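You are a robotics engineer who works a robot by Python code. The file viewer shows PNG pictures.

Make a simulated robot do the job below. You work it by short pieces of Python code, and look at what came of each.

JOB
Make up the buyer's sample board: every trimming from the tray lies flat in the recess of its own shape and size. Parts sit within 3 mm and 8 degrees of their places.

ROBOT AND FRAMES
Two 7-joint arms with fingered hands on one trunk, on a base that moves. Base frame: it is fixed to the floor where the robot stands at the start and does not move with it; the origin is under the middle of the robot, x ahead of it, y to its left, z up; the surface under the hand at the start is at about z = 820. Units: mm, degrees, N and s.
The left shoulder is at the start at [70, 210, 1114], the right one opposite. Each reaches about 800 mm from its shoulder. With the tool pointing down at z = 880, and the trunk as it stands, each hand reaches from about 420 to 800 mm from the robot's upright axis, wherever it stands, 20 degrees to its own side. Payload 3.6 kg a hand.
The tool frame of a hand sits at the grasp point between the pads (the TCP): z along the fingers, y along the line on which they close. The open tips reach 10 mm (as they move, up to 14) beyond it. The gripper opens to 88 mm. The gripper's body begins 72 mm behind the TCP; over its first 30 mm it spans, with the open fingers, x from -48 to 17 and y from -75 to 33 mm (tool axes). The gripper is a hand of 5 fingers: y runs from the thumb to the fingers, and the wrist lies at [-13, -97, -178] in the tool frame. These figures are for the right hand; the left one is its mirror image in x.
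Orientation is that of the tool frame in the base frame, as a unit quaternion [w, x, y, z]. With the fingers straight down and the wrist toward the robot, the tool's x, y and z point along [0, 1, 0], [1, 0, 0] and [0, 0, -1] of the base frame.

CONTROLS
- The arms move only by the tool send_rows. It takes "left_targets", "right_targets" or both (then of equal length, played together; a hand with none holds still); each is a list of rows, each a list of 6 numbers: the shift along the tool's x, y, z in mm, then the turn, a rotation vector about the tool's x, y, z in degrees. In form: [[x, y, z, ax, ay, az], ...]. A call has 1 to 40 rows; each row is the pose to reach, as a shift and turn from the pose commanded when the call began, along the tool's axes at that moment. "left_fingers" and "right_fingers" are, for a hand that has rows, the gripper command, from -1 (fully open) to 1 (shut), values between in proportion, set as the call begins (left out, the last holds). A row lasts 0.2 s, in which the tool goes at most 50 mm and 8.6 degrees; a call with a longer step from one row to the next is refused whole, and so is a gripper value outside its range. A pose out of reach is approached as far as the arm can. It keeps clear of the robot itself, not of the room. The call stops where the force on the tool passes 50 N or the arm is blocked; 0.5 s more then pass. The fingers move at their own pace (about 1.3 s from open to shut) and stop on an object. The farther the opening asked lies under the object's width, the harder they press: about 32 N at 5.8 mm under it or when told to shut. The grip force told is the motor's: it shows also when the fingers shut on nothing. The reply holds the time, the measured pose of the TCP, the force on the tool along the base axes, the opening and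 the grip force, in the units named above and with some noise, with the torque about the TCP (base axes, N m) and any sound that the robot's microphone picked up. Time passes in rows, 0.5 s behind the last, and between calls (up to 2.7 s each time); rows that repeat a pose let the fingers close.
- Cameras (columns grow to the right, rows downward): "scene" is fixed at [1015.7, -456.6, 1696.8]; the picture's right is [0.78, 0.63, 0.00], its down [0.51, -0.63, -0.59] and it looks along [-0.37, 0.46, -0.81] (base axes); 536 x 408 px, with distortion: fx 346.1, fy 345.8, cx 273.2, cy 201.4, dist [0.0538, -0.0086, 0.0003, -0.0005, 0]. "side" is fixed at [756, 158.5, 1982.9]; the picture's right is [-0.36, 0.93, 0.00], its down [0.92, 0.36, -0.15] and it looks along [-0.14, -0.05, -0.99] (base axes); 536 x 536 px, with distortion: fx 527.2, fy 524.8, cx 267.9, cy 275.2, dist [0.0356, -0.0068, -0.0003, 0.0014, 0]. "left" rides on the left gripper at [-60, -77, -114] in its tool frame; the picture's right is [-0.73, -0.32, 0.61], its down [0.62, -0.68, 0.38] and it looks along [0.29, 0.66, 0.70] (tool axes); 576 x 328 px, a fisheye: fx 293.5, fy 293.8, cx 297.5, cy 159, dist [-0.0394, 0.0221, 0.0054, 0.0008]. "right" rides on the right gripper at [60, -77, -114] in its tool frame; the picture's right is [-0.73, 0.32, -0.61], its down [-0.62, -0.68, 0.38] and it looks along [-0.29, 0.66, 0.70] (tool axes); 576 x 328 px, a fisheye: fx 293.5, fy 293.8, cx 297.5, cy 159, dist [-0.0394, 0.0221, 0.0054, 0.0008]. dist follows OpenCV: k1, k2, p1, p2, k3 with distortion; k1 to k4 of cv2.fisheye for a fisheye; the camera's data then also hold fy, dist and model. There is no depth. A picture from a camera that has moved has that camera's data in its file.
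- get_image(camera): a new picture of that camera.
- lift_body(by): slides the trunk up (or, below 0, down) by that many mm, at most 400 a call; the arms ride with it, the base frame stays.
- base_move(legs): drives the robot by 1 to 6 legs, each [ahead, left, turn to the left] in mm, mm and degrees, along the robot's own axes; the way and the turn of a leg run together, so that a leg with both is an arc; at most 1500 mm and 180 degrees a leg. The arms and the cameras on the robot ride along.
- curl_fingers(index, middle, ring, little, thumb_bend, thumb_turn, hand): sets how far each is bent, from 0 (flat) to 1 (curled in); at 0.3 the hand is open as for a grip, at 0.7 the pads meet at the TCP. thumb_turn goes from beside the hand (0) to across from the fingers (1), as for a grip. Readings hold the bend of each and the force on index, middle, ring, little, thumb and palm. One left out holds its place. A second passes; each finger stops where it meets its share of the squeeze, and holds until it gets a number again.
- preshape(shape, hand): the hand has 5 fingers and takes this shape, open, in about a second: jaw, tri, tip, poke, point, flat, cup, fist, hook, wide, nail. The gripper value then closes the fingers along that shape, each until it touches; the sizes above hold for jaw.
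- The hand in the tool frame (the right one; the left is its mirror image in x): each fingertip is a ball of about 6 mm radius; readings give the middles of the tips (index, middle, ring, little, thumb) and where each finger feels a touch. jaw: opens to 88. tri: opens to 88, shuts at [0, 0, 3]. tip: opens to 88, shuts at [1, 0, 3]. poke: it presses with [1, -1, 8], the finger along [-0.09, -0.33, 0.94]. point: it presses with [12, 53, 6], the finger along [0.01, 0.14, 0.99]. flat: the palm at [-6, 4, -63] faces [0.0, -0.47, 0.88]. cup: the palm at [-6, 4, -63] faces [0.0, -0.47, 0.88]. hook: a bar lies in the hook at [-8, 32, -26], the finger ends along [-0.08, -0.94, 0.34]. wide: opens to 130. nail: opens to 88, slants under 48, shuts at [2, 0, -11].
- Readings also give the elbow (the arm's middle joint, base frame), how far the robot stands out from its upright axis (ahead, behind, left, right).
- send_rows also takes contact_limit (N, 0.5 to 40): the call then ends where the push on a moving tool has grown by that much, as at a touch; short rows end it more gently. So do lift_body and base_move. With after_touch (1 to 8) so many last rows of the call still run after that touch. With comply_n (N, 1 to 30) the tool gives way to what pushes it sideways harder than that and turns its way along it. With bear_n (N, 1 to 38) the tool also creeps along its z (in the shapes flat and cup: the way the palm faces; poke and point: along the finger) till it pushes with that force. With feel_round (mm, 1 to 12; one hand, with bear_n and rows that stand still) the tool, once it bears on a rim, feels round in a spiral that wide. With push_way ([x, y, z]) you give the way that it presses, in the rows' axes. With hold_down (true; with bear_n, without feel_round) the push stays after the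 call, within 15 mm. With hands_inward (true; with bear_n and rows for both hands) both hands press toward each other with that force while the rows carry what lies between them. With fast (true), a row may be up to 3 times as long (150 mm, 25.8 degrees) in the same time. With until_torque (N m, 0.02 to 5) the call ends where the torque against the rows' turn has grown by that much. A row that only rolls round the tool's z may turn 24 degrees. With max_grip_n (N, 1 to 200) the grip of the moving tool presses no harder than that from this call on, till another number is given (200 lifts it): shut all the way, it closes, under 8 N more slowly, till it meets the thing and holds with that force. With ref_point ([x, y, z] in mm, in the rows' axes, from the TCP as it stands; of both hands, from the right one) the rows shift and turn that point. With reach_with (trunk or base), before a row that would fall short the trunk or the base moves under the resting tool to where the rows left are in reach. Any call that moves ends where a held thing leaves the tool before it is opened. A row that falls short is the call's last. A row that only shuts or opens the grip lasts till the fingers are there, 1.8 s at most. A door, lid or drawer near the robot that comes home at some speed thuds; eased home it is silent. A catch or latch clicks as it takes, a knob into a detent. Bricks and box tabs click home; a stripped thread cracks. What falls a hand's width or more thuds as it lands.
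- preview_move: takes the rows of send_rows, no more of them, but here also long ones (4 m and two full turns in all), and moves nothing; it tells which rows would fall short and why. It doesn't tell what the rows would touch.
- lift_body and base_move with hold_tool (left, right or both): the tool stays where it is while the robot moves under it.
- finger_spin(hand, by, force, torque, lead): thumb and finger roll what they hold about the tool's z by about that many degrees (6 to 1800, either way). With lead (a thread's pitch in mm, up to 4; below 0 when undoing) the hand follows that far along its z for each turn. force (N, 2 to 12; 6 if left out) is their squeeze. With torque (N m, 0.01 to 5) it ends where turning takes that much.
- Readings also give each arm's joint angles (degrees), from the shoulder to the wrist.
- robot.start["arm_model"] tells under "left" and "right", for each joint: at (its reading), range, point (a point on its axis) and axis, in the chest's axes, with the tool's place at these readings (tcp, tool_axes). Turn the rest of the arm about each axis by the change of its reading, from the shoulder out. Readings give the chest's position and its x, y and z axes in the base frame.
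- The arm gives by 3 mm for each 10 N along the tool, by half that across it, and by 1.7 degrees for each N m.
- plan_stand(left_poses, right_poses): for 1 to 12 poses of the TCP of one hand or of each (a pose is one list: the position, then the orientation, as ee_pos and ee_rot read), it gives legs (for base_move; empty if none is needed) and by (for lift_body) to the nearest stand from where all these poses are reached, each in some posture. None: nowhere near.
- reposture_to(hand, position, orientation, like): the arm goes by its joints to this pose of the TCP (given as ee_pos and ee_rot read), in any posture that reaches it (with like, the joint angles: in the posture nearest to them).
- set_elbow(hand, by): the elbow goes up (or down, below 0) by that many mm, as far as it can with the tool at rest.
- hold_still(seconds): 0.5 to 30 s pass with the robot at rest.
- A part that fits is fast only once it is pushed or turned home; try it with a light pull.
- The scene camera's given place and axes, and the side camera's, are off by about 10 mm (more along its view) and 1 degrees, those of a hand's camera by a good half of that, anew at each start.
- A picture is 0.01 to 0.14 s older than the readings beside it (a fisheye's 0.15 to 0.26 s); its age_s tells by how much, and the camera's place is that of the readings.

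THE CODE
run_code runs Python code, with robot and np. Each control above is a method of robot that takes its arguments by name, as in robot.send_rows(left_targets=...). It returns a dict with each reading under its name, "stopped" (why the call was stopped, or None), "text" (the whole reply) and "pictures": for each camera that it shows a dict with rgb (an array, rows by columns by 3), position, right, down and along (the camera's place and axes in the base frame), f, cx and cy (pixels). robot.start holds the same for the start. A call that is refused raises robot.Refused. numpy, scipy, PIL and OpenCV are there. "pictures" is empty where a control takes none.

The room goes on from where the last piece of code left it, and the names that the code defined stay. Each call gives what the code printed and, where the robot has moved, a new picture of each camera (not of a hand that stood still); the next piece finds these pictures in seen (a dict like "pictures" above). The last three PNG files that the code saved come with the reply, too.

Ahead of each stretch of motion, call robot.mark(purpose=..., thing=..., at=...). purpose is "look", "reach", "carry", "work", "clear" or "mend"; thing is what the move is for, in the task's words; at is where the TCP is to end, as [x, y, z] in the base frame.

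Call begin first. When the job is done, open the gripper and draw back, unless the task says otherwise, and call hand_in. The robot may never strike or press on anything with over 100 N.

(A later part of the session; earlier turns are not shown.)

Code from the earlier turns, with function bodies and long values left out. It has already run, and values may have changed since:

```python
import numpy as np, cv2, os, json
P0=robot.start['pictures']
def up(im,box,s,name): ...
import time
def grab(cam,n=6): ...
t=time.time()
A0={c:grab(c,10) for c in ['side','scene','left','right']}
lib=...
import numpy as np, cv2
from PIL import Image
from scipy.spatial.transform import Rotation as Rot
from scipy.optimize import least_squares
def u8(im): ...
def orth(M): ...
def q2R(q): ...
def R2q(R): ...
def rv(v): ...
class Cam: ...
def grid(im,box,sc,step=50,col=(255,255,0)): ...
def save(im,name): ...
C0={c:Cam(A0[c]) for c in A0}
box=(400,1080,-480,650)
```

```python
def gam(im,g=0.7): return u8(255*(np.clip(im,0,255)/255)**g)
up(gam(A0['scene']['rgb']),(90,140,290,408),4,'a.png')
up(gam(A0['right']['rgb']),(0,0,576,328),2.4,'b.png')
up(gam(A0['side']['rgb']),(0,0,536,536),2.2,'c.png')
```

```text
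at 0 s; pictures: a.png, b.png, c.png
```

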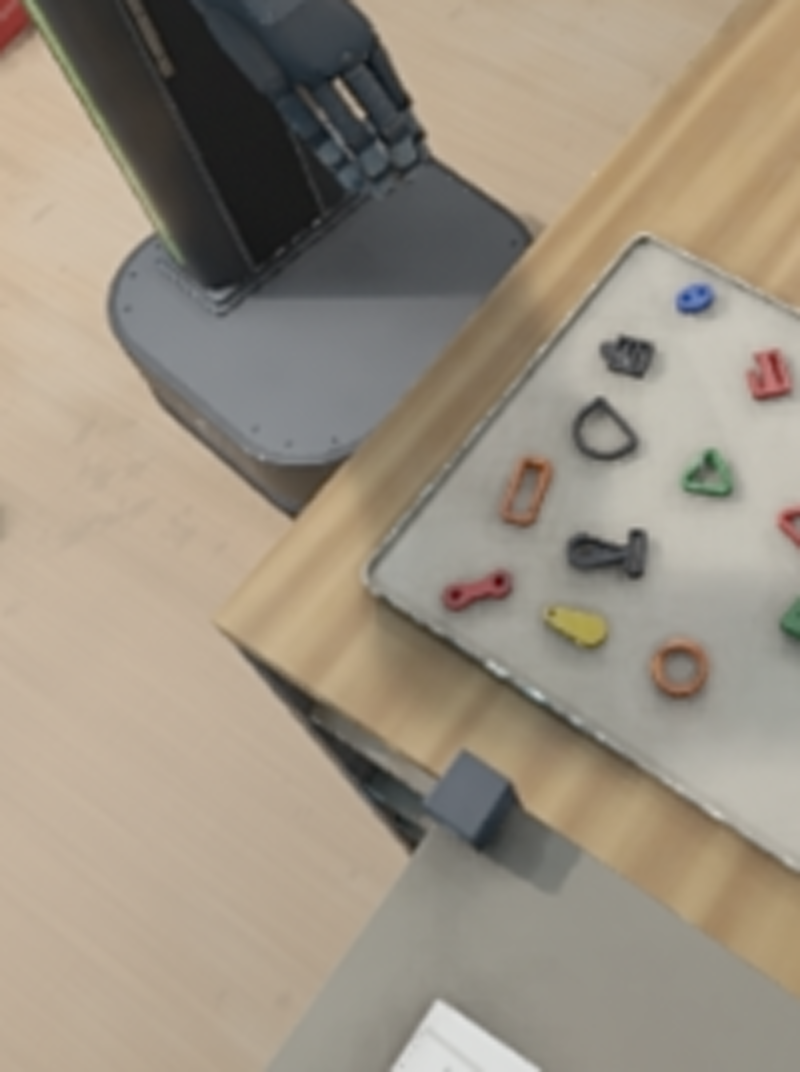

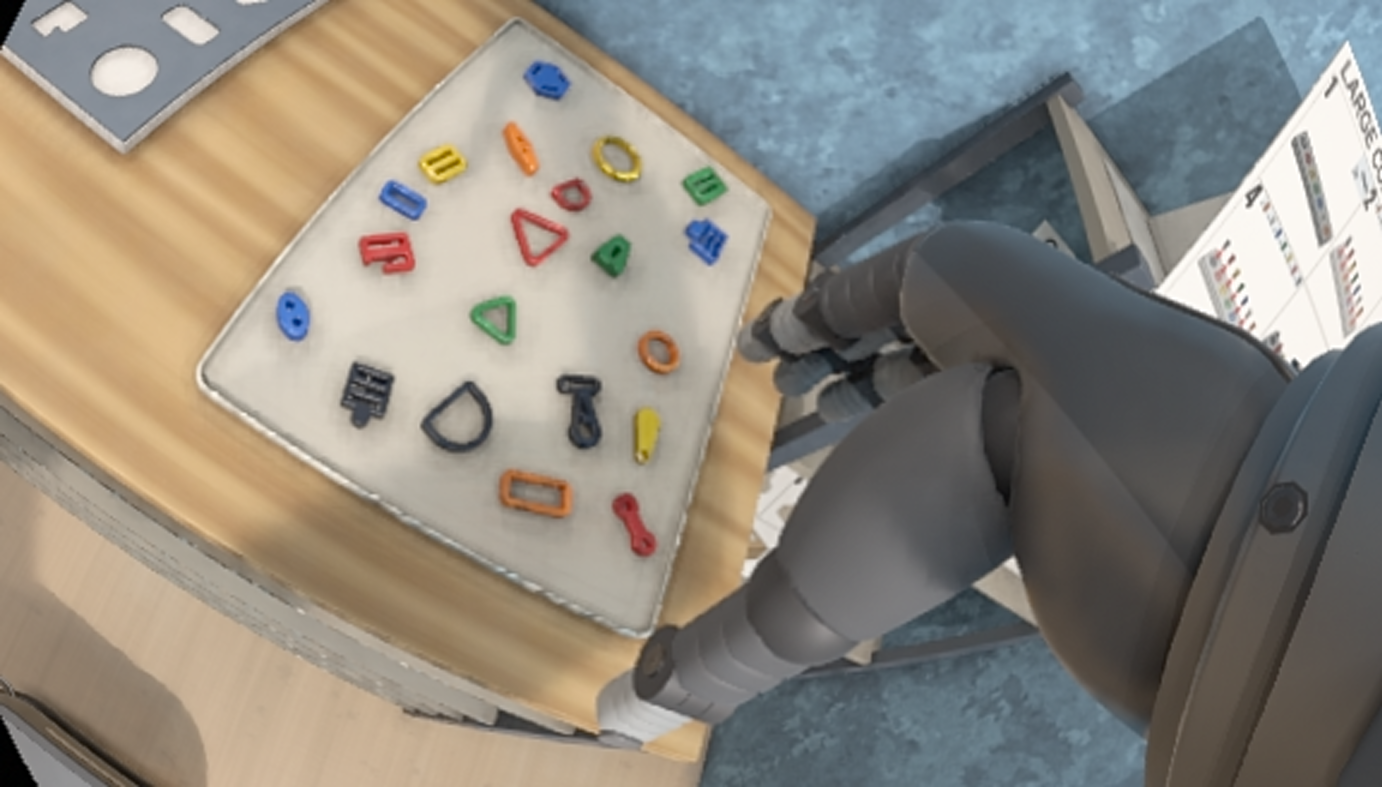

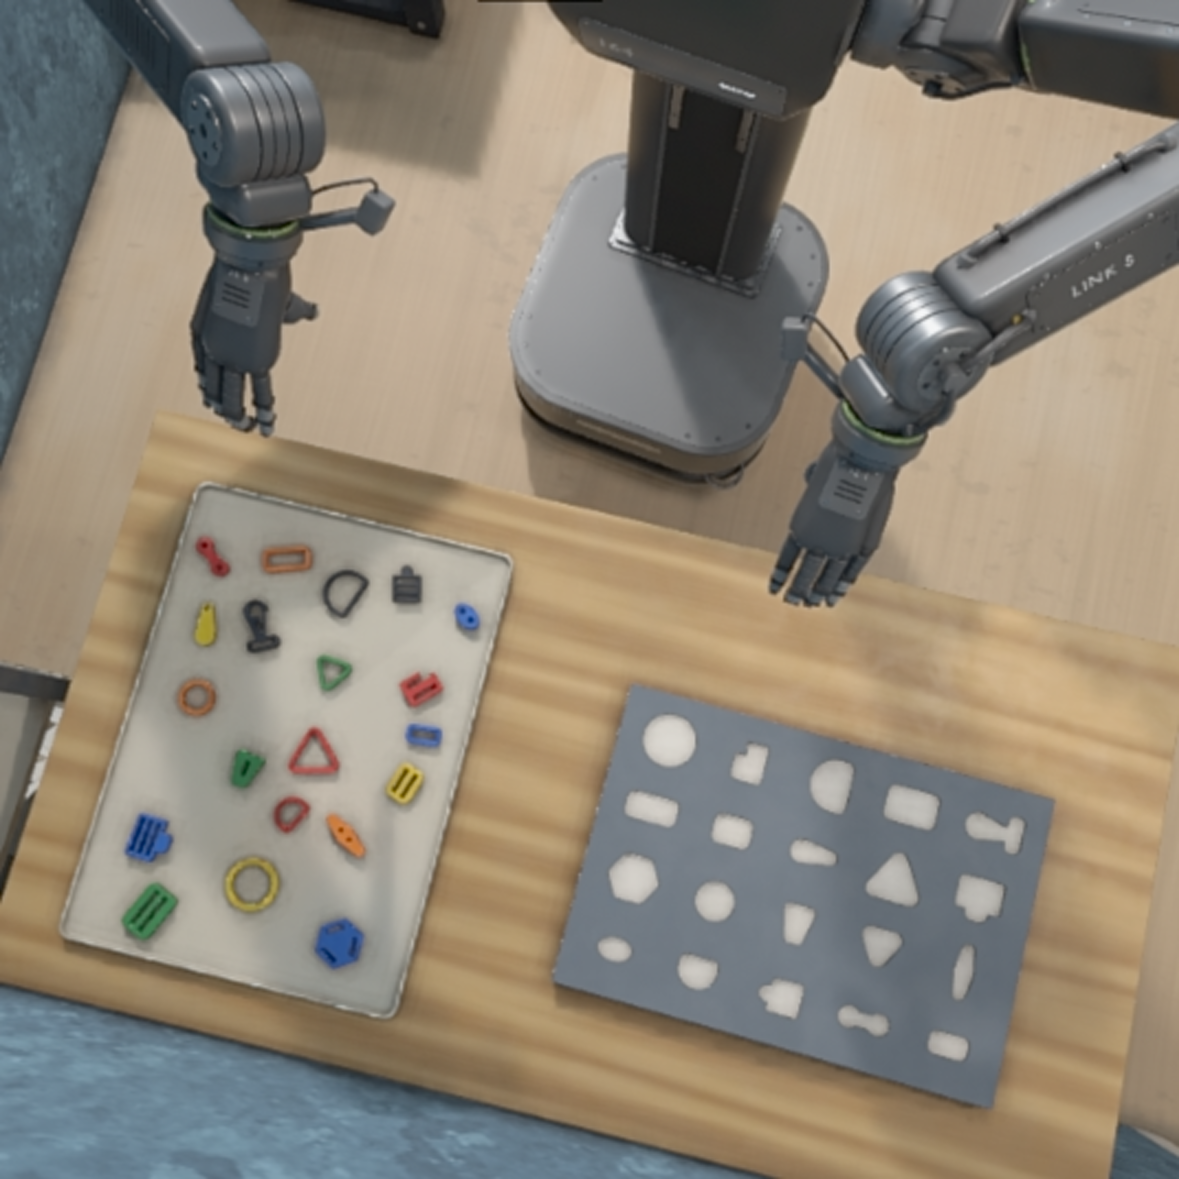

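```python
from scipy import ndimage as ndi
names=['hex','ringL','sliderL','ladderB','toggle','dS','trap','triL','sliderS','ringS','loopB','ghook','triS','snap','pull','bone','rectO','dL','ladderK','oval']
part0=dict(zip(names,[(992,-10),(972,-111),(1030,-193),(968,-222),(897,-44),(897,-103),(873,-162),(835,-105),(828,-10),(824,-235),(779,-10),(736,-31),(752,-120),(738,-205),(755,-256),(688,-279),(663,-208),(675,-140),(645,-83),(652,-15)]))
rec0=dict(zip(names,[(833,233),(694,219),(670,463),(728,551),(800,559),(893,321),(816,394),(742,471),(756,307),(825,315),(870,566),(687,301),(805,476),(663,545),(748,388),(877,484),(763,226),(677,383),(885,404),(902,240)]))
box=(400,1100,-480,680); sc=2
def pix2w(rc,box,sc): rc=np.asarray(rc,float); return np.stack([box[1]-(rc[...,0]+.5)/sc,box[3]-(rc[...,1]+.5)/sc],-1)
def w2pix(xy,box,sc): xy=np.asarray(xy,float); return np.stack([(box[1]-xy[...,0])*sc-.5,(box[3]-xy[...,1])*sc-.5],-1)
def partmask(o):
    s=o.sum(-1)+1e-6; ch=o/s[...,None]
    d=np.linalg.norm(ch-np.array([0.352,0.338,0.31]),axis=-1)
    return (d>0.085)|(s<250)
off={'side':(0,0),'scene':(-28,-6),'right':(-1,0),'left':(0,0)}
obs=[];vis={}
for c in C0:
    o=C0[c].ortho(box,822,sc); 
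    m=ndi.binary_fill_holes(ndi.binary_opening(partmask(o),iterations=1)&(o.sum(-1)>0)) 
    pm=partmask(o)&(o.sum(-1)>0)
    lab,n=ndi.label(pm); 
    cands=[]
    for i,sl in enumerate(ndi.find_objects(lab)):
        mm=ndi.binary_fill_holes(lab[sl]==i+1); a=mm.sum()/sc**2
        if 250<a<3000:
            cc=np.array(ndi.center_of_mass(mm))+[sl[0].start,sl[1].start]; cands.append(pix2w(cc,box,sc))
    cands=np.array(cands)
    for nm in names:
        d=np.linalg.norm(cands-(np.array(part0[nm])+off[c]),axis=1)
        if d.min()<16: obs.append((c,'p',nm,C0[c].proj([*cands[d.argmin()],822]),cands[d.argmin()]))
    g=o.mean(-1); rm=(o[...,0]>115)&(o[...,2]>0.85*o[...,0])
    lab,n=ndi.label(rm); cands=[]
    for i,sl in enumerate(ndi.find_objects(lab)):
        mm=lab[sl]==i+1; a=mm.sum()/sc**2
        if 250<a<3000:
            cc=np.array(ndi.center_of_mass(mm))+[sl[0].start,sl[1].start]; cands.append(pix2w(cc,box,sc))
    cands=np.array(cands)
    for nm in names:
        d=np.linalg.norm(cands-(np.array(rec0[nm])+off[c]),axis=1)
        if d.min()<20: obs.append((c,'r',nm,C0[c].proj([*cands[d.argmin()],822]),cands[d.argmin()]))
for c in ['left','right']: print(c,[(o[1],o[2],np.round(o[4]-(part0 if o[1]=='p' else rec0)[o[2]]).tolist()) for o in obs if o[0]==c])
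print({c:sum(o[0]==c for o in obs) for c in C0})
save(grid(C0['left'].ortho(box,822,1.2),box,1.2),'a.png')
```

```text
left [('p', 'sliderS', [-3.0, 0.0]), ('p', 'loopB', [-6.0, -0.0]), ('p', 'ghook', [-5.0, 0.0]), ('p', 'triS', [-5.0, -1.0]), ('p', 'dL', [-9.0, -2.0]), ('p', 'ladderK', [-6.0, -0.0]), ('p', 'oval', [-6.0, -0.0]), ('r', 'hex', [2.0, 2.0]), ('r', 'ringL', [-1.0, 2.0]), ('r', 'sliderL', [-1.0, 1.0]), ('r', 'dS', [2.0, 3.0]), ('r', 'triL', [1.0, 4.0]), ('r', 'sliderS', [-1.0, 4.0]), ('r', 'ringS', [1.0, 3.0]), ('r', 'ghook', [-1.0, 4.0]), ('r', 'triS', [-4.0, 5.0]), ('r', 'pull', [-1.0, 2.0]), ('r', 'rectO', [1.0, 3.0]), ('r', 'dL', [-0.0, 4.0]), ('r', 'ladderK', [8.0, -4.0]), ('r', 'oval', [4.0, 2.0])]
right [('p', 'hex', [-1.0, 2.0]), ('p', 'ringL', [-3.0, 2.0]), ('p', 'sliderL', [0.0, 3.0]), ('p', 'ladderB', [-0.0, 1.0]), ('p', 'toggle', [-2.0, 1.0]), ('p', 'dS', [-4.0, 0.0]), ('p', 'trap', [-3.0, 0.0]), ('p', 'triL', [-2.0, 0.0]), ('p', 'sliderS', [-3.0, -0.0]), ('p', 'ringS', [-1.0, -1.0]), ('p', 'loopB', [-5.0, -2.0]), ('p', 'ghook', [-4.0, -2.0]), ('p', 'triS', [-3.0, -2.0]), ('p', 'snap', [-2.0, -3.0]), ('p', 'pull', [-1.0, -2.0]), ('p', 'bone', [-1.0, -3.0]), ('p', 'rectO', [-2.0, -4.0]), ('p', 'dL', [-6.0, -5.0]), ('p', 'ladderK', [-3.0, -4.0]), ('p', 'oval', [-4.0, -3.0]), ('r', 'ringL', [-2.0, 2.0]), ('r', 'ghook', [-3.0, 4.0]), ('r', 'rectO', [-1.0, 4.0])]
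{'side': 40, 'scene': 40, 'left': 21, 'right': 23}
at 0 s; pictures: a.png
```

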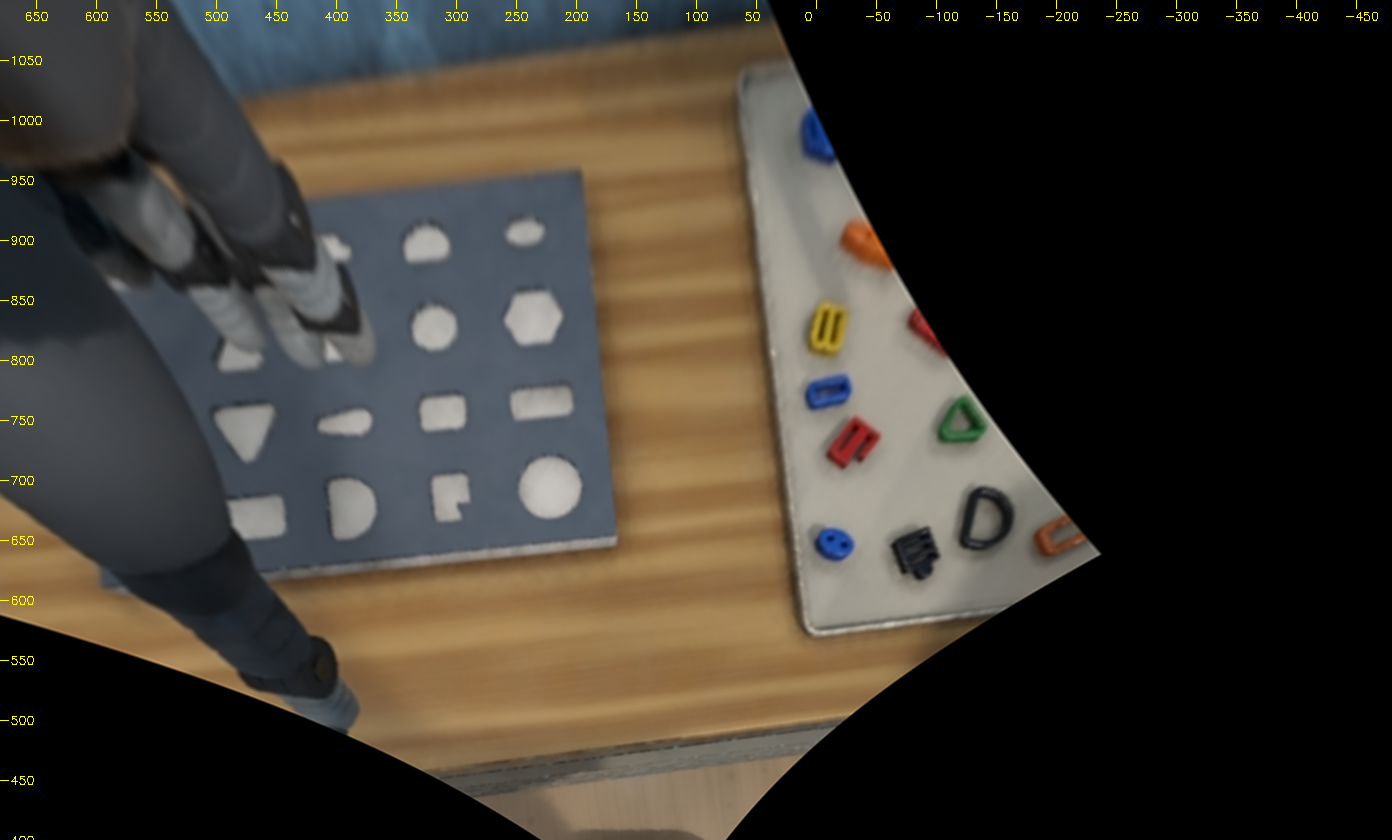

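```python
bad={('left','r','triS'),('left','r','ladderK'),('left','r','sliderL')}
ob=[o for o in obs if (o[0],o[1],o[2]) not in bad]
cams=['side','scene','left','right']
sig={'side':[10,10,15,1,1,1],'scene':[10,10,15,1,1,1],'left':[5,5,5,.6,.6,.6],'right':[5,5,5,.6,.6,.6]}
def unpack(x):
    d={c:x[6*i:6*i+6] for i,c in enumerate(cams)}
    zp,zr=x[24],x[25]; pp=x[26:86].reshape(20,3); rr=x[86:126].reshape(20,2)
    return d,zp,zr,pp,rr
def res(x):
    d,zp,zr,pp,rr=unpack(x); CC={c:Cam(A0[c],d[c]) for c in cams}; r=[]
    for c,t,nm,uv,_ in ob:
        i=names.index(nm); X=[*pp[i,:2],zp+pp[i,2]] if t=='p' else [*rr[i],zr]
        r+=list((CC[c].proj(X)-uv)/0.25)
    for c in cams: r+=list(d[c]/sig[c])
    r+=list(pp[:,2]/1.2); r+=[(zp-826)/8]
    return np.array(r)
x0=np.r_[np.zeros(24),826,826,np.array([[*part0[n],0] for n in names]).ravel(),np.array([rec0[n] for n in names]).ravel()]
S=least_squares(res,x0,loss='soft_l1')
d,zp,zr,pp,rr=unpack(S.x); np.set_printoptions(precision=2,suppress=True,linewidth=160)
print(d,zp,zr,np.sqrt(np.mean(S.fun[:2*len(ob)]**2))*0.25)
cov=np.linalg.inv(S.jac.T@S.jac); print('sd',np.sqrt(np.diag(cov))[[24,25,26,27,86,87]])
for i,n in enumerate(names): print(n,pp[i],rr[i])
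C1={c:Cam(A0[c],d[c]) for c in cams}; D1=d
PP={n:pp[i].copy() for i,n in enumerate(names)}; RR={n:rr[i].copy() for i,n in enumerate(names)}
def patch(cam,c,z,h=36,sc=4,im=None): return cam.ortho((c[0]-h,c[0]+h,c[1]-h,c[1]+h),z,sc,im)
for part,fn in [(names[:10],'a.png'),(names[10:],'b.png')]:
    rows=[]
    for k in range(0,10,5):
        rows.append(np.hstack([patch(C1['side'],PP[n],zp+2,sc=3.5) for n in part[k:k+5]]))
        rows.append(np.hstack([patch(C1['side'],RR[n],zr,sc=3.5) for n in part[k:k+5]]))
    save(np.vstack(rows),fn)
```

```text
{'side': array([ 3.51,  5.61,  1.31,  0.66, -0.17, -0.08]), 'scene': array([18.91, -4.96, -0.35, -0.74, -0.06,  0.02]), 'left': array([ 4.46, -5.55, -1.06, -0.5 ,  0.02,  0.25]), 'right': array([-1.43,  0.28, -4.22, -0.71,  0.05,  0.35])} 820.4251107986776 827.4256786452232 0.08686648572853244
sd [5.91 5.89 6.55 5.5  5.45 5.83]
hex [984.97 -12.66   0.49] [824.52 229.92]
ringL [ 964.23 -113.8    -0.67] [687.04 215.98]
sliderL [1024.36 -195.34   -0.76] [662.24 457.91]
ladderB [ 960.07 -224.73    0.79] [720.1  545.13]
toggle [888.8  -46.97   1.27] [792.1  552.47]
dS [ 888.37 -106.45   -0.36] [883.78 317.34]
trap [ 864.4  -164.92   -0.17] [806.2  391.03]
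triL [ 827.57 -107.39    0.48] [735.89 465.41]
sliderS [821.3  -12.7    0.12] [747.68 303.69]
ringS [ 817.39 -239.22   -0.41] [816.36 310.62]
loopB [770.06 -13.54   0.49] [860.19 560.13]
ghook [728.41 -34.4   -0.1 ] [680.37 298.32]
triS [ 744.98 -123.79   -1.04] [796.23 471.54]
snap [ 730.19 -210.61   -0.17] [654.31 540.71]
pull [ 747.64 -260.15    0.05] [739.84 381.72]
bone [ 680.29 -283.79   -0.27] [868.26 478.28]
rectO [ 654.98 -212.24    0.23] [755.7 223.2]
dL [ 664.74 -145.38   -0.71] [670.7 378.8]
ladderK [637.44 -87.    -0.26] [876.41 401.33]
oval [644.1  -18.4    1.51] [893.21 236.79]
at 0 s; pictures: a.png, b.png
```

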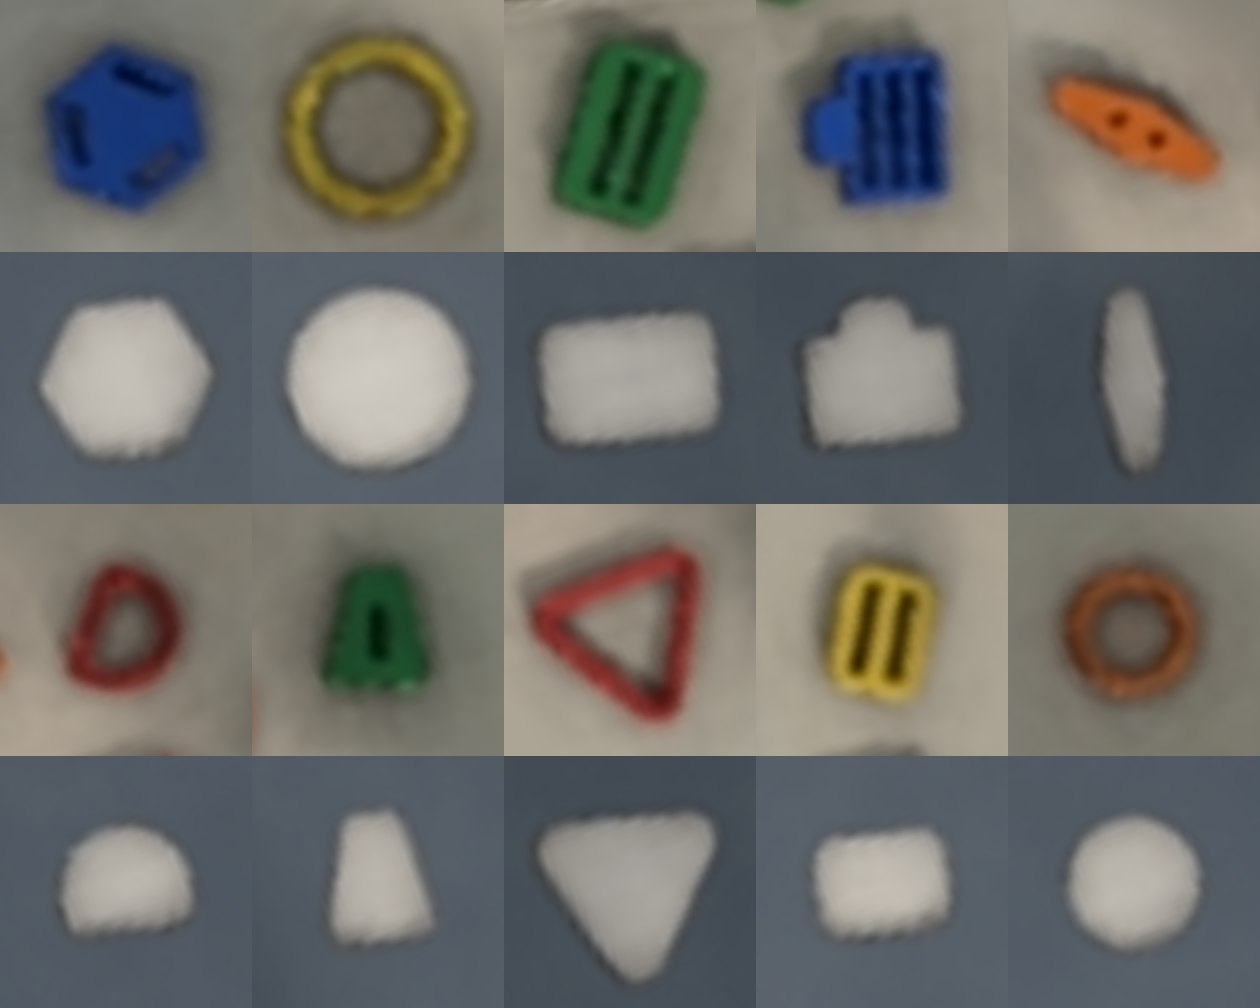

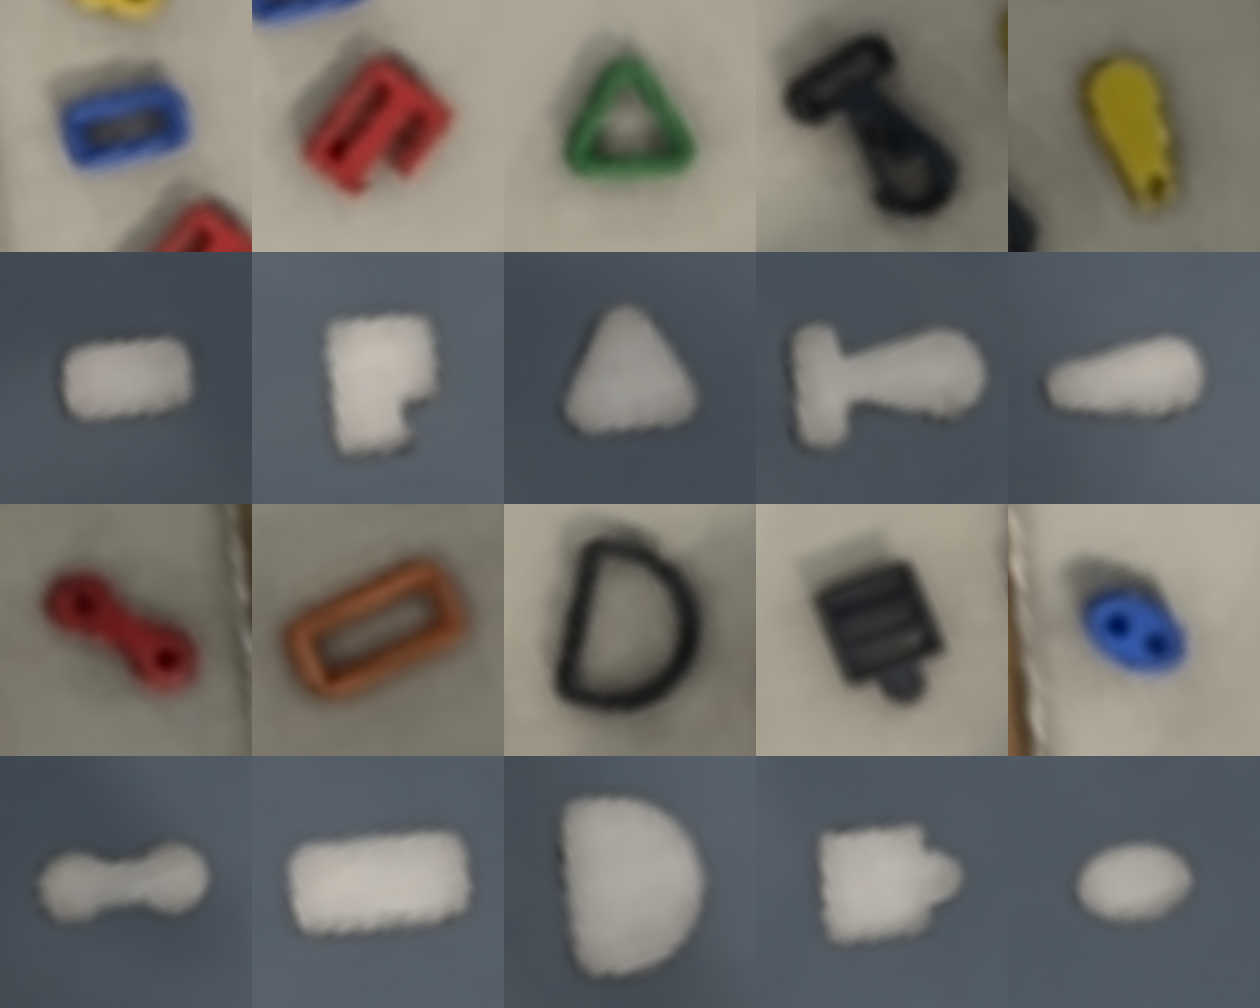

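```python
box=(-400,600,-500,500)
a=grid(gam(C1['side'].ortho(box,270,.6)),box,.6,100); b=grid(gam(C1['scene'].ortho(box,270,.6)),box,.6,100)
save(np.hstack([a,b]),'a.png')
up(gam(A0['left']['rgb'],0.6),(0,0,576,328),2.4,'b.png')
up(gam(A0['scene']['rgb'],0.7),(0,0,536,408),2.4,'c.png')
for uv in [(70,188),(300,240),(535,294),(0,448),(500,535),(270,500)]: print(uv,C1['side'].hit(uv,816))
```

```text
(70, 188) [ 562.46 -402.59  816.  ]
(300, 240) [486.26 131.9  816.  ]
(535, 294) [415.04 656.24 816.  ]
(0, 448) [1137.71 -299.44  816.  ]
(500, 535) [920.3  730.52 816.  ]
(270, 500) [1030.47  269.67  816.  ]
at 0 s; pictures: a.png, b.png, c.png
```

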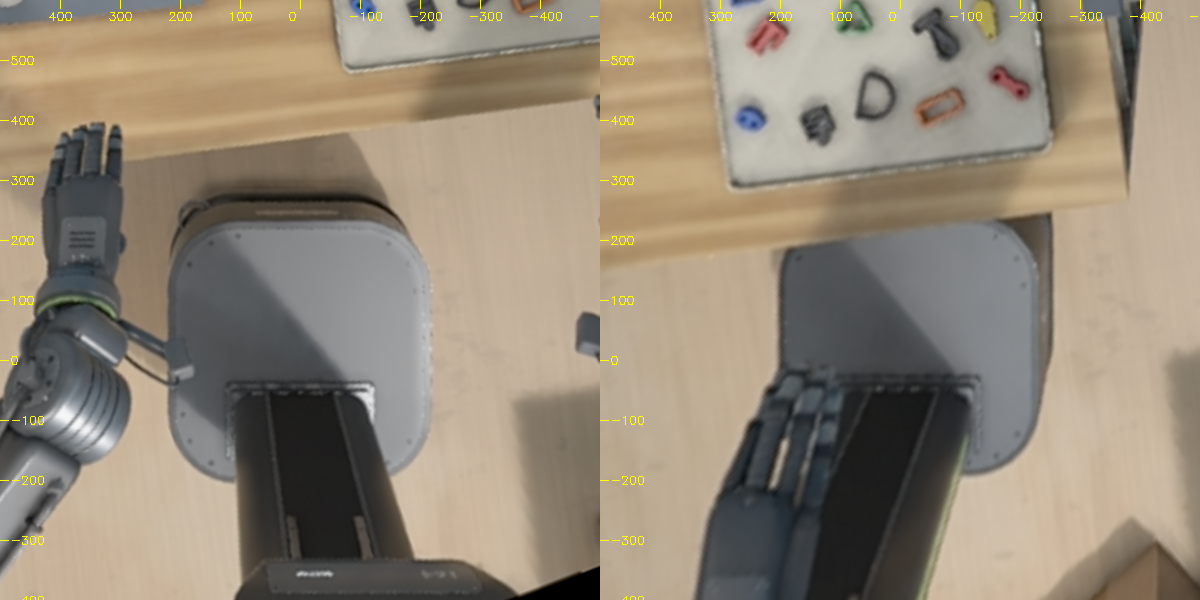

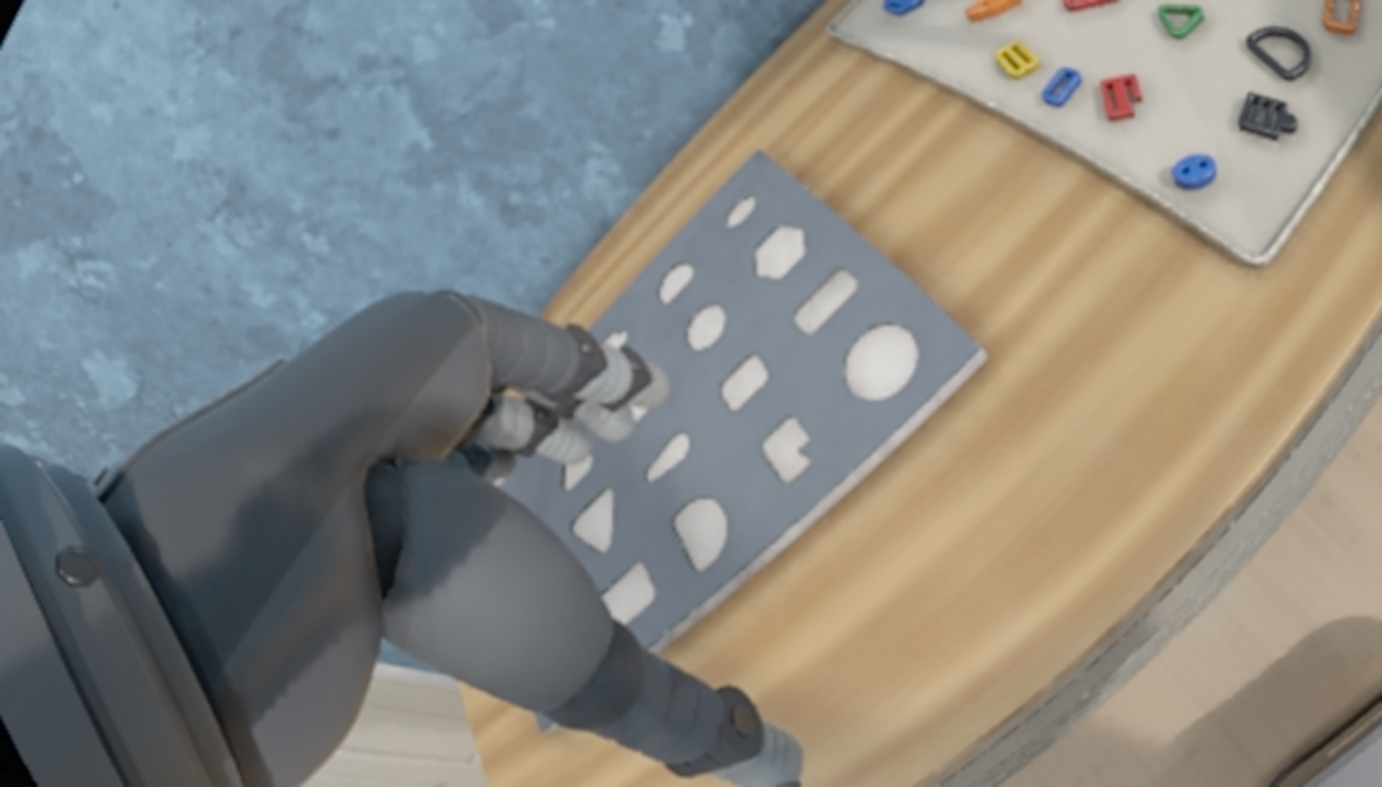

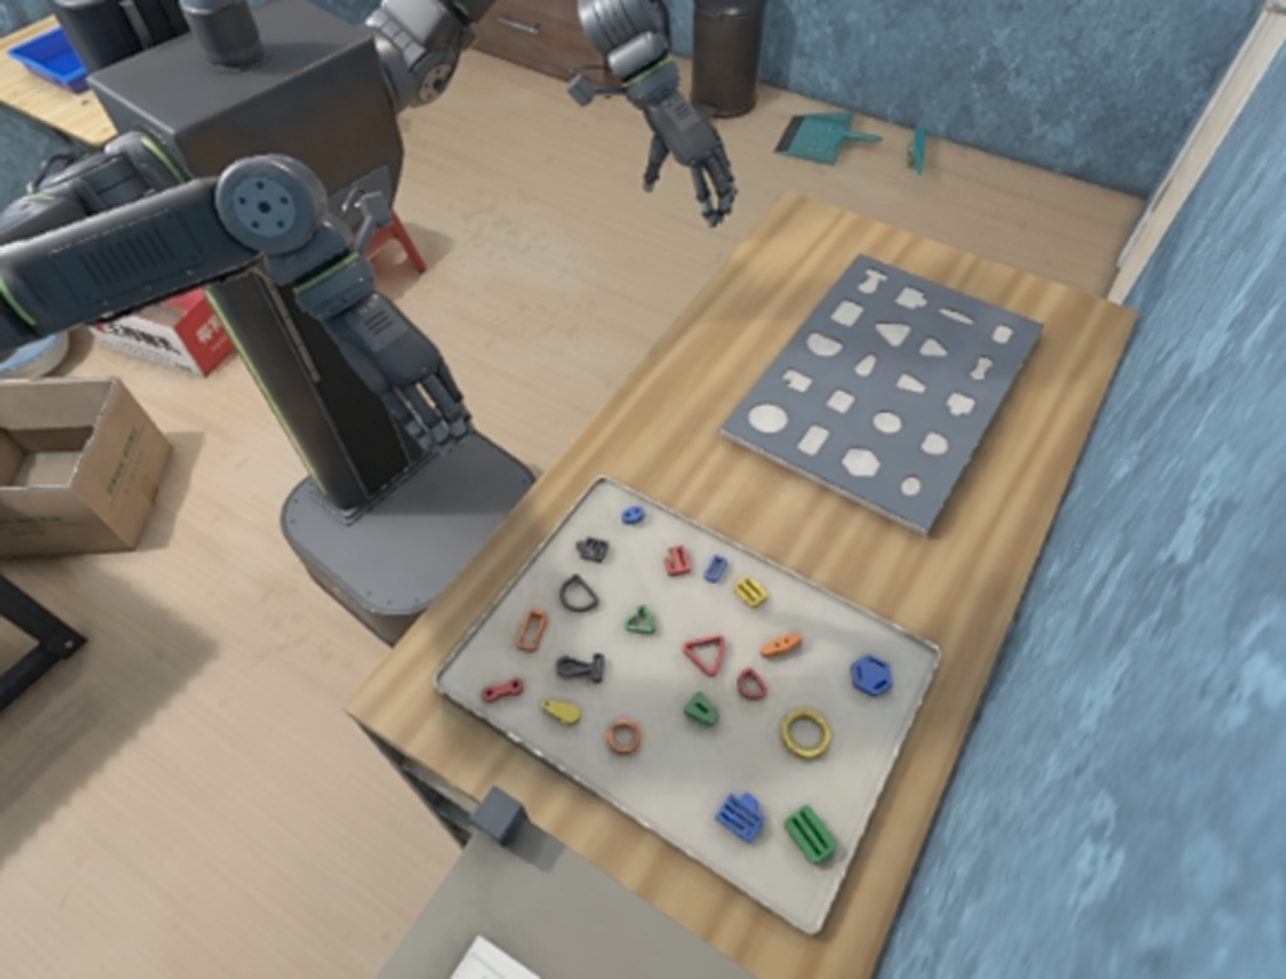

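```python
AM=robot.start['arm_model']
def rod(a,t):
    K=np.array([[0,-a[2],a[1]],[a[2],0,-a[0]],[-a[1],a[0],0]]); return np.eye(3)+np.sin(t)*K+(1-np.cos(t))*K@K
class Arm:
    def __init__(s,m):
        s.q0=np.array(m['at']); s.rng=np.array(m['range']); s.P=np.array(m['point']); s.A=np.array(m['axis']); s.A/=np.linalg.norm(s.A,axis=1)[:,None]
        s.t=np.array(m['tcp']); s.R=orth(np.array(m['tool_axes']).T)
    def fk(s,q):
        R=np.eye(3); t=np.zeros(3); ps=[];ax=[]
        for i in range(7):
            ps.append(R@s.P[i]+t); ax.append(R@s.A[i])
            Ri=rod(s.A[i],np.radians(q[i]-s.q0[i])); t=t+R@(s.P[i]-Ri@s.P[i]); R=R@Ri
        return R@s.t+t,R@s.R,np.array(ps),np.array(ax)
ARM={h:Arm(AM[h]) for h in ['left','right']}
def Rdown(psi):
    c,s_=np.cos(np.radians(psi)),np.sin(np.radians(psi))
    return np.array([[-s_,c,0],[c,s_,0],[0,0,-1.]]).T
a=ARM['right']
p,R,ps,ax=a.fk(a.q0); print(p,R,ps)
print(np.linalg.norm(ps[3]-ps[1]),np.linalg.norm(ps[5]-ps[3]),R.T@(ps[5]-p))
for q in [np.zeros(7),[0,0,0,90,0,0,0],[30,30,0,90,0,0,0]]:
    p,R,ps,ax=a.fk(np.array(q,float)); print(q,p,'\n',R,'\n',ps,'\n',ax)
```

```text
[ 532.5 -182.8   -2.5] [[ 0.  1.  0.]
 [ 1. -0.  0.]
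 [ 0.  0. -1.]] [[  67.1 -142.5    0.3]
 [  67.1 -210.4    0.3]
 [ 119.9 -279.8   29.8]
 [ 263.3 -422.6  107.3]
 [ 332.9 -360.8  136.6]
 [ 435.1 -195.5  175. ]
 [ 468.3 -195.5  131.2]]
308.17572908975166 292.69940211759916 [ -12.58  -96.81 -177.83]
[0. 0. 0. 0. 0. 0. 0.] [  39.64 -197.7  -798.11] 
 [[-0.   0.8 -0.6]
 [ 1.   0.   0. ]
 [ 0.  -0.6 -0.8]] 
 [[  67.1  -142.5     0.3 ]
 [  67.11 -210.4     0.29]
 [  67.28 -210.4   -91.77]
 [  97.01 -210.45 -306.42]
 [  68.19 -210.41 -399.65]
 [  68.74 -210.33 -597.75]
 [  68.93 -210.33 -652.71]] 
 [[ 0. -1. -0.]
 [-1.  0. -0.]
 [ 0.  0. -1.]
 [-0. -1. -0.]
 [ 0.  0. -1.]
 [-0. -1. -0.]
 [ 0.  0. -1.]]
[0, 0, 0, 90, 0, 0, 0] [ 588.7  -197.72 -363.8 ] 
 [[-0.   0.6  0.8]
 [ 1.   0.   0. ]
 [-0.   0.8 -0.6]] 
 [[  67.1  -142.5     0.3 ]
 [  67.11 -210.4     0.29]
 [  67.28 -210.4   -91.77]
 [  97.01 -210.45 -306.42]
 [ 190.24 -210.41 -335.25]
 [ 388.34 -210.34 -334.7 ]
 [ 443.3  -210.35 -334.51]] 
 [[ 0. -1. -0.]
 [-1.  0. -0.]
 [ 0.  0. -1.]
 [-0. -1. -0.]
 [ 1.  0.  0.]
 [ 0. -1. -0.]
 [ 1.  0.  0.]]
[30, 30, 0, 90, 0, 0, 0] [ 679.45 -382.18  -17.37] 
 [[ 0.25  0.17  0.95]
 [ 0.87  0.4  -0.3 ]
 [-0.43  0.9  -0.05]] 
 [[  67.1  -142.5     0.3 ]
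 [  67.11 -210.4     0.29]
 [ 107.09 -256.43  -68.68]
 [ 225.7  -363.84 -214.82]
 [ 318.9  -378.35 -189.81]
 [ 490.2  -378.28  -90.32]
 [ 537.71 -378.27  -62.68]] 
 [[ 0.   -1.   -0.  ]
 [-0.86  0.   -0.5 ]
 [ 0.43 -0.5  -0.75]
 [-0.25 -0.87  0.43]
 [ 0.86  0.    0.5 ]
 [-0.25 -0.87  0.43]
 [ 0.86  0.    0.5 ]]
at 0 s; pictures: none, as the robot has not moved
```

```python
z7=np.zeros(7); p0,R0,ps0,ax0=a.fk(z7)
S0=ps0[1]; E0=ps0[3]; W0=ps0[5]; Wt=R0.T@(W0-p0)
def Ry(t): 
    c,s_=np.cos(t),np.sin(t); return np.array([[c,0,s_],[0,1,0],[-s_,0,c]])
q4s=np.radians(np.linspace(12,144,300)); dl=np.array([np.linalg.norm(E0-S0+Ry(-t)@(W0-E0)) for t in q4s])
SW=np.radians(np.arange(-180,180,6.))
rng=a.rng
def ik_all(p,R):
    # p,R in chest frame (right arm) -> all solutions over the swivel
    W=p+R@Wt; d=W-S0; L=np.linalg.norm(d)
    if L>dl[0] or L<dl[-1]: return None
    q4=np.interp(-L,-dl,q4s); R4=Ry(-q4); v=E0-S0+R4@(W0-E0); v/=np.linalg.norm(v); u=d/L
    cr=np.cross(v,u); Ra=rod(cr/np.linalg.norm(cr),np.arctan2(np.linalg.norm(cr),v@u))
    Rs=Rot.from_rotvec(SW[:,None]*u).as_matrix()@Ra
    e=Rot.from_matrix(Rs).as_euler('YXZ',degrees=True)*-1
    e2=np.c_[e[:,0]+180,180-e[:,1],e[:,2]+180]
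    Rw=np.transpose(Rs@R4,(0,2,1))@R@R0.T
    w=-Rot.from_matrix(Rw).as_euler('ZYZ',degrees=True); w2=np.c_[w[:,0]+180,-w[:,1],w[:,2]+180]
    E=S0+Rs@(E0-S0); Q=[]
    for ee in (e,e2):
        for ww in (w,w2): Q.append(np.c_[ee,np.full(len(ee),np.degrees(q4)),ww])
    Q=np.vstack(Q); Q=(Q+180)%360-180
    return Q,np.vstack([E]*4),W
def chest(stand):
    bx,by,h,z=stand; Rc=rv([0,0,h]); return np.array([bx,by,z])+Rc@[3,0,0],Rc
def margin(pos,psi,stand,ret=False):
    c,Rc=chest(stand); r=ik_all(Rc.T@(np.array(pos)-c),Rc.T@Rdown(psi))
    if r is None: return (-99,None,None) if ret else -99
    Q,E,W=r; m=np.minimum(Q-rng[:,0],rng[:,1]-Q); m[:,3]=np.minimum(Q[:,3]-15,m[:,3])
    m=m.min(1)
    m=np.where((Q[:,5]>0)&(Q[:,4]<40)&(Q[:,1]<90),m,-90)  # the branch the arm is in
    m=np.minimum(m,(E[:,2]+c[2]-940)/3)
    ex=np.maximum(E[:,0]-150,-E[:,1]-150); m=np.minimum(m,(ex-60)/3)
    m=np.minimum(m,(max(W[0]-150,-W[1]-150)-90)/3)
    i=m.argmax()
    return (m[i],Q[i],Rc@E[i]+c) if ret else m[i]
Q,E,W=ik_all(*a.fk(a.q0)[:2]); print(Q[np.abs(Q-a.q0).sum(1).argmin()])
psis=np.arange(-120,181,15)
t=time.time()
for stand in [(260,130,8,1150),(340,200,8,1150),(340,200,8,1250),(270,250,40,1150)]:
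    print(stand,psis)
    for n,D in [('sliderL',PP),('ladderB',PP),('bone',PP),('oval',PP),('dS',PP),('ringL',RR),('loopB',RR),('snap',RR),('toggle',RR),('ladderB',RR),('dS',RR)]:
        print('%8s %s'%(n,'p' if D is PP else 'r'),' '.join('%3d'%m if m>0 else '  .' for m in [margin([*D[n][:2],835],ps,stand) for ps in psis]))
print(time.time()-t)
```

```text
[ 120.97   48.96  -97.14  105.73  -97.09   79.84 -122.28]
(260, 130, 8, 1150) [-120 -105  -90  -75  -60  -45  -30  -15    0   15   30   45   60   75   90  105  120  135  150  165  180]
 sliderL p   .   .   .   .   .   .   6  10   .   .   .   .   .   .   .   .   .   .   .   .   .
 ladderB p   .   .   .  21  18  25  33  40  13  16  24   .   .   .   .   .   .   .   .   .   .
    bone p  11  10   3   0   .   5  12  18  11   6  21  19  17  15  12   5   0   2   3   6  11
    oval p   2   3   3   2   1   .   .   .   .   .   1   5   9  14  19  24  26  19  15  12   9
      dS p   0   7   3   7  11  14  19  27  34  32   3  25  37  27  15   .   .   .   .   .   .
   ringL r   .   .   .   0   4   5   9  11  12  16  21  21  29  25   8  30  35  27  20  13   6
   loopB r   .   .   .   .   .   .   .   .   .   .   .   .   .   .   .   .   .   .   .   .   .
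    snap r   .   .   .   .   .   .   .   .   .   .   .   .   .   .   .   .   .   .   .   .   .
  toggle r   .   .   .   .   .   .   .   .   .   .   .   .   .   .   .   .   .   .   .   .   .
 ladderB r   .   .   .   .   .   .   .   .   .   .   .   .   .   .   .   .   .   .   .   .   .
      dS r   .   .   .   .   .   .   .   .   9  15  19  11  14   .   .   .   .   .   .   .   .
(340, 200, 8, 1150) [-120 -105  -90  -75  -60  -45  -30  -15    0   15   30   45   60   75   90  105  120  135  150  165  180]
 sliderL p   .   .   7  22  21  26  33  37   7  20  22   .   .   .   .   .   .   .   .   .   .
 ladderB p   7  22  20  18  18  25  33  41  14  14  39  30  13   .   .   .   .   .   .   .   .
    bone p  12   7   6   6   6   8  13   5   5  14  12  10  18  14  11   9   7   8  10  13  18
    oval p   .   .   .   .   .   .   .   .   .   .   .   .   0   4   8  12  15  17  12   8   5
      dS p   6   3   2   3   6  11  18  23  29  28   6  26  37  29  19  10   2   .   .   .   .
   ringL r   8   7   8   7   7   8   6   2   1   2   5   6   8  12  13  19  27  31  27  22  17
   loopB r   .   .   .   .   .   .   .   .   .   .   .   .   .   .   .   .   .   .   .   .   .
    snap r   .   .   .   .   .   .   .   .   .   .   .   0   4   6   5   5   1   .   .   .   .
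  toggle r   .   .   .   .   .   .   .   .   .   .   .   .   .   .   .   .   .   .   .   .   .
 ladderB r   .   .   .   .   .   .   .   .   .   .   .   1   4   5   3   1   .   .   .   .   .
      dS r   .   .   .   .   .   5  10  15  19  25  30  38  21  16  35  32  20   1   .   .   .
(340, 200, 8, 1250) [-120 -105  -90  -75  -60  -45  -30  -15    0   15   30   45   60   75   90  105  120  135  150  165  180]
 sliderL p   .   .   .   .  18  28  31  30  13   8   .   .   .   .   .   .   .   .   .   .   .
 ladderB p   .   5  24  21  27  31  31  39  13  32  27   .   .   .   .   .   .   .   .   .   .
    bone p   3   3   4   7   0   0  12  11  19  24  22  19  17  17  18  12   7   5   4   6   8
    oval p   2   2   .   .   .   .   .   .   .   5   8  11  15  18  22  25  28  25  21  18  13
      dS p  10   7   7  10  12  17  14  10  17  29  19  41  44  33  23  12   1   .   .   .   .
   ringL r   7   5   6   5   4   4   4   2   1   2   .   .   7  17  18  28  39  34  27  23  18
   loopB r   .   .   .   .   .   .   .   .   .   .   .   .   .   .   .   .   .   .   .   .   .
    snap r   .   .   .   .   .   .   .   .   .   .   .   .   2   4   2   1   .   .   .   .   .
  toggle r   .   .   .   .   .   .   .   .   .   .   .   .   .   .   .   .   .   .   .   .   .
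 ladderB r   .   .   .   .   .   .   .   .   .   .   .   .   0   0   .   .   .   .   .   .   .
      dS r   .   .   .   .   .   4   9  15  21  24  24  31  19  23  33  24   .   .   .   .   .
(270, 250, 40, 1150) [-120 -105  -90  -75  -60  -45  -30  -15    0   15   30   45   60   75   90  105  120  135  150  165  180]
 sliderL p   .   .   .  11  25  30  27   6  10   .   .   .   .   .   .   .   .   .   .   .   .
 ladderB p   .  14  24  20  17  22  21  12  19  20   .   .   .   .   .   .   .   .   .   .   .
    bone p  38  32   4   3   9  10   1  10  10   6   2   .   .   .   .   .   .   .   .   5  16
    oval p   5   1   .   .   .   .   .   .   .   1   7   5   2   .   .  11  27  27  26  22  19
      dS p  28  25  22  18  15  18  13  17   5  10  17  15  10  15   5   .   .   .   .   .   .
   ringL r   1   .   .   .   .   .   .   .   .   .   .   .   .   3   7  12  16  18  19  12   7
   loopB r   .   .   .   .   .   1   7  11  17  23  28  36  30   7  28  33  13   .   .   .   .
    snap r   .   .   .   .   .   3   4   8  10  12  13  19  22  26  32  12  20  38  31  24  15
  toggle r   .   .   .   .   .   0   4   8  13  18  22  30  37  24   9  32  34  24   9   .   .
 ladderB r   .   .   .   .   .   1   4   7  10  13  18  23  27  36  19  14  37  32  24  14   3
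      dS r   0   8   4   1   2   3   5   9  15  22  25  35  12  14  39  33  24  14   6   .   .
0.6947829723358154
at 0 s; pictures: none, as the robot has not moved
```

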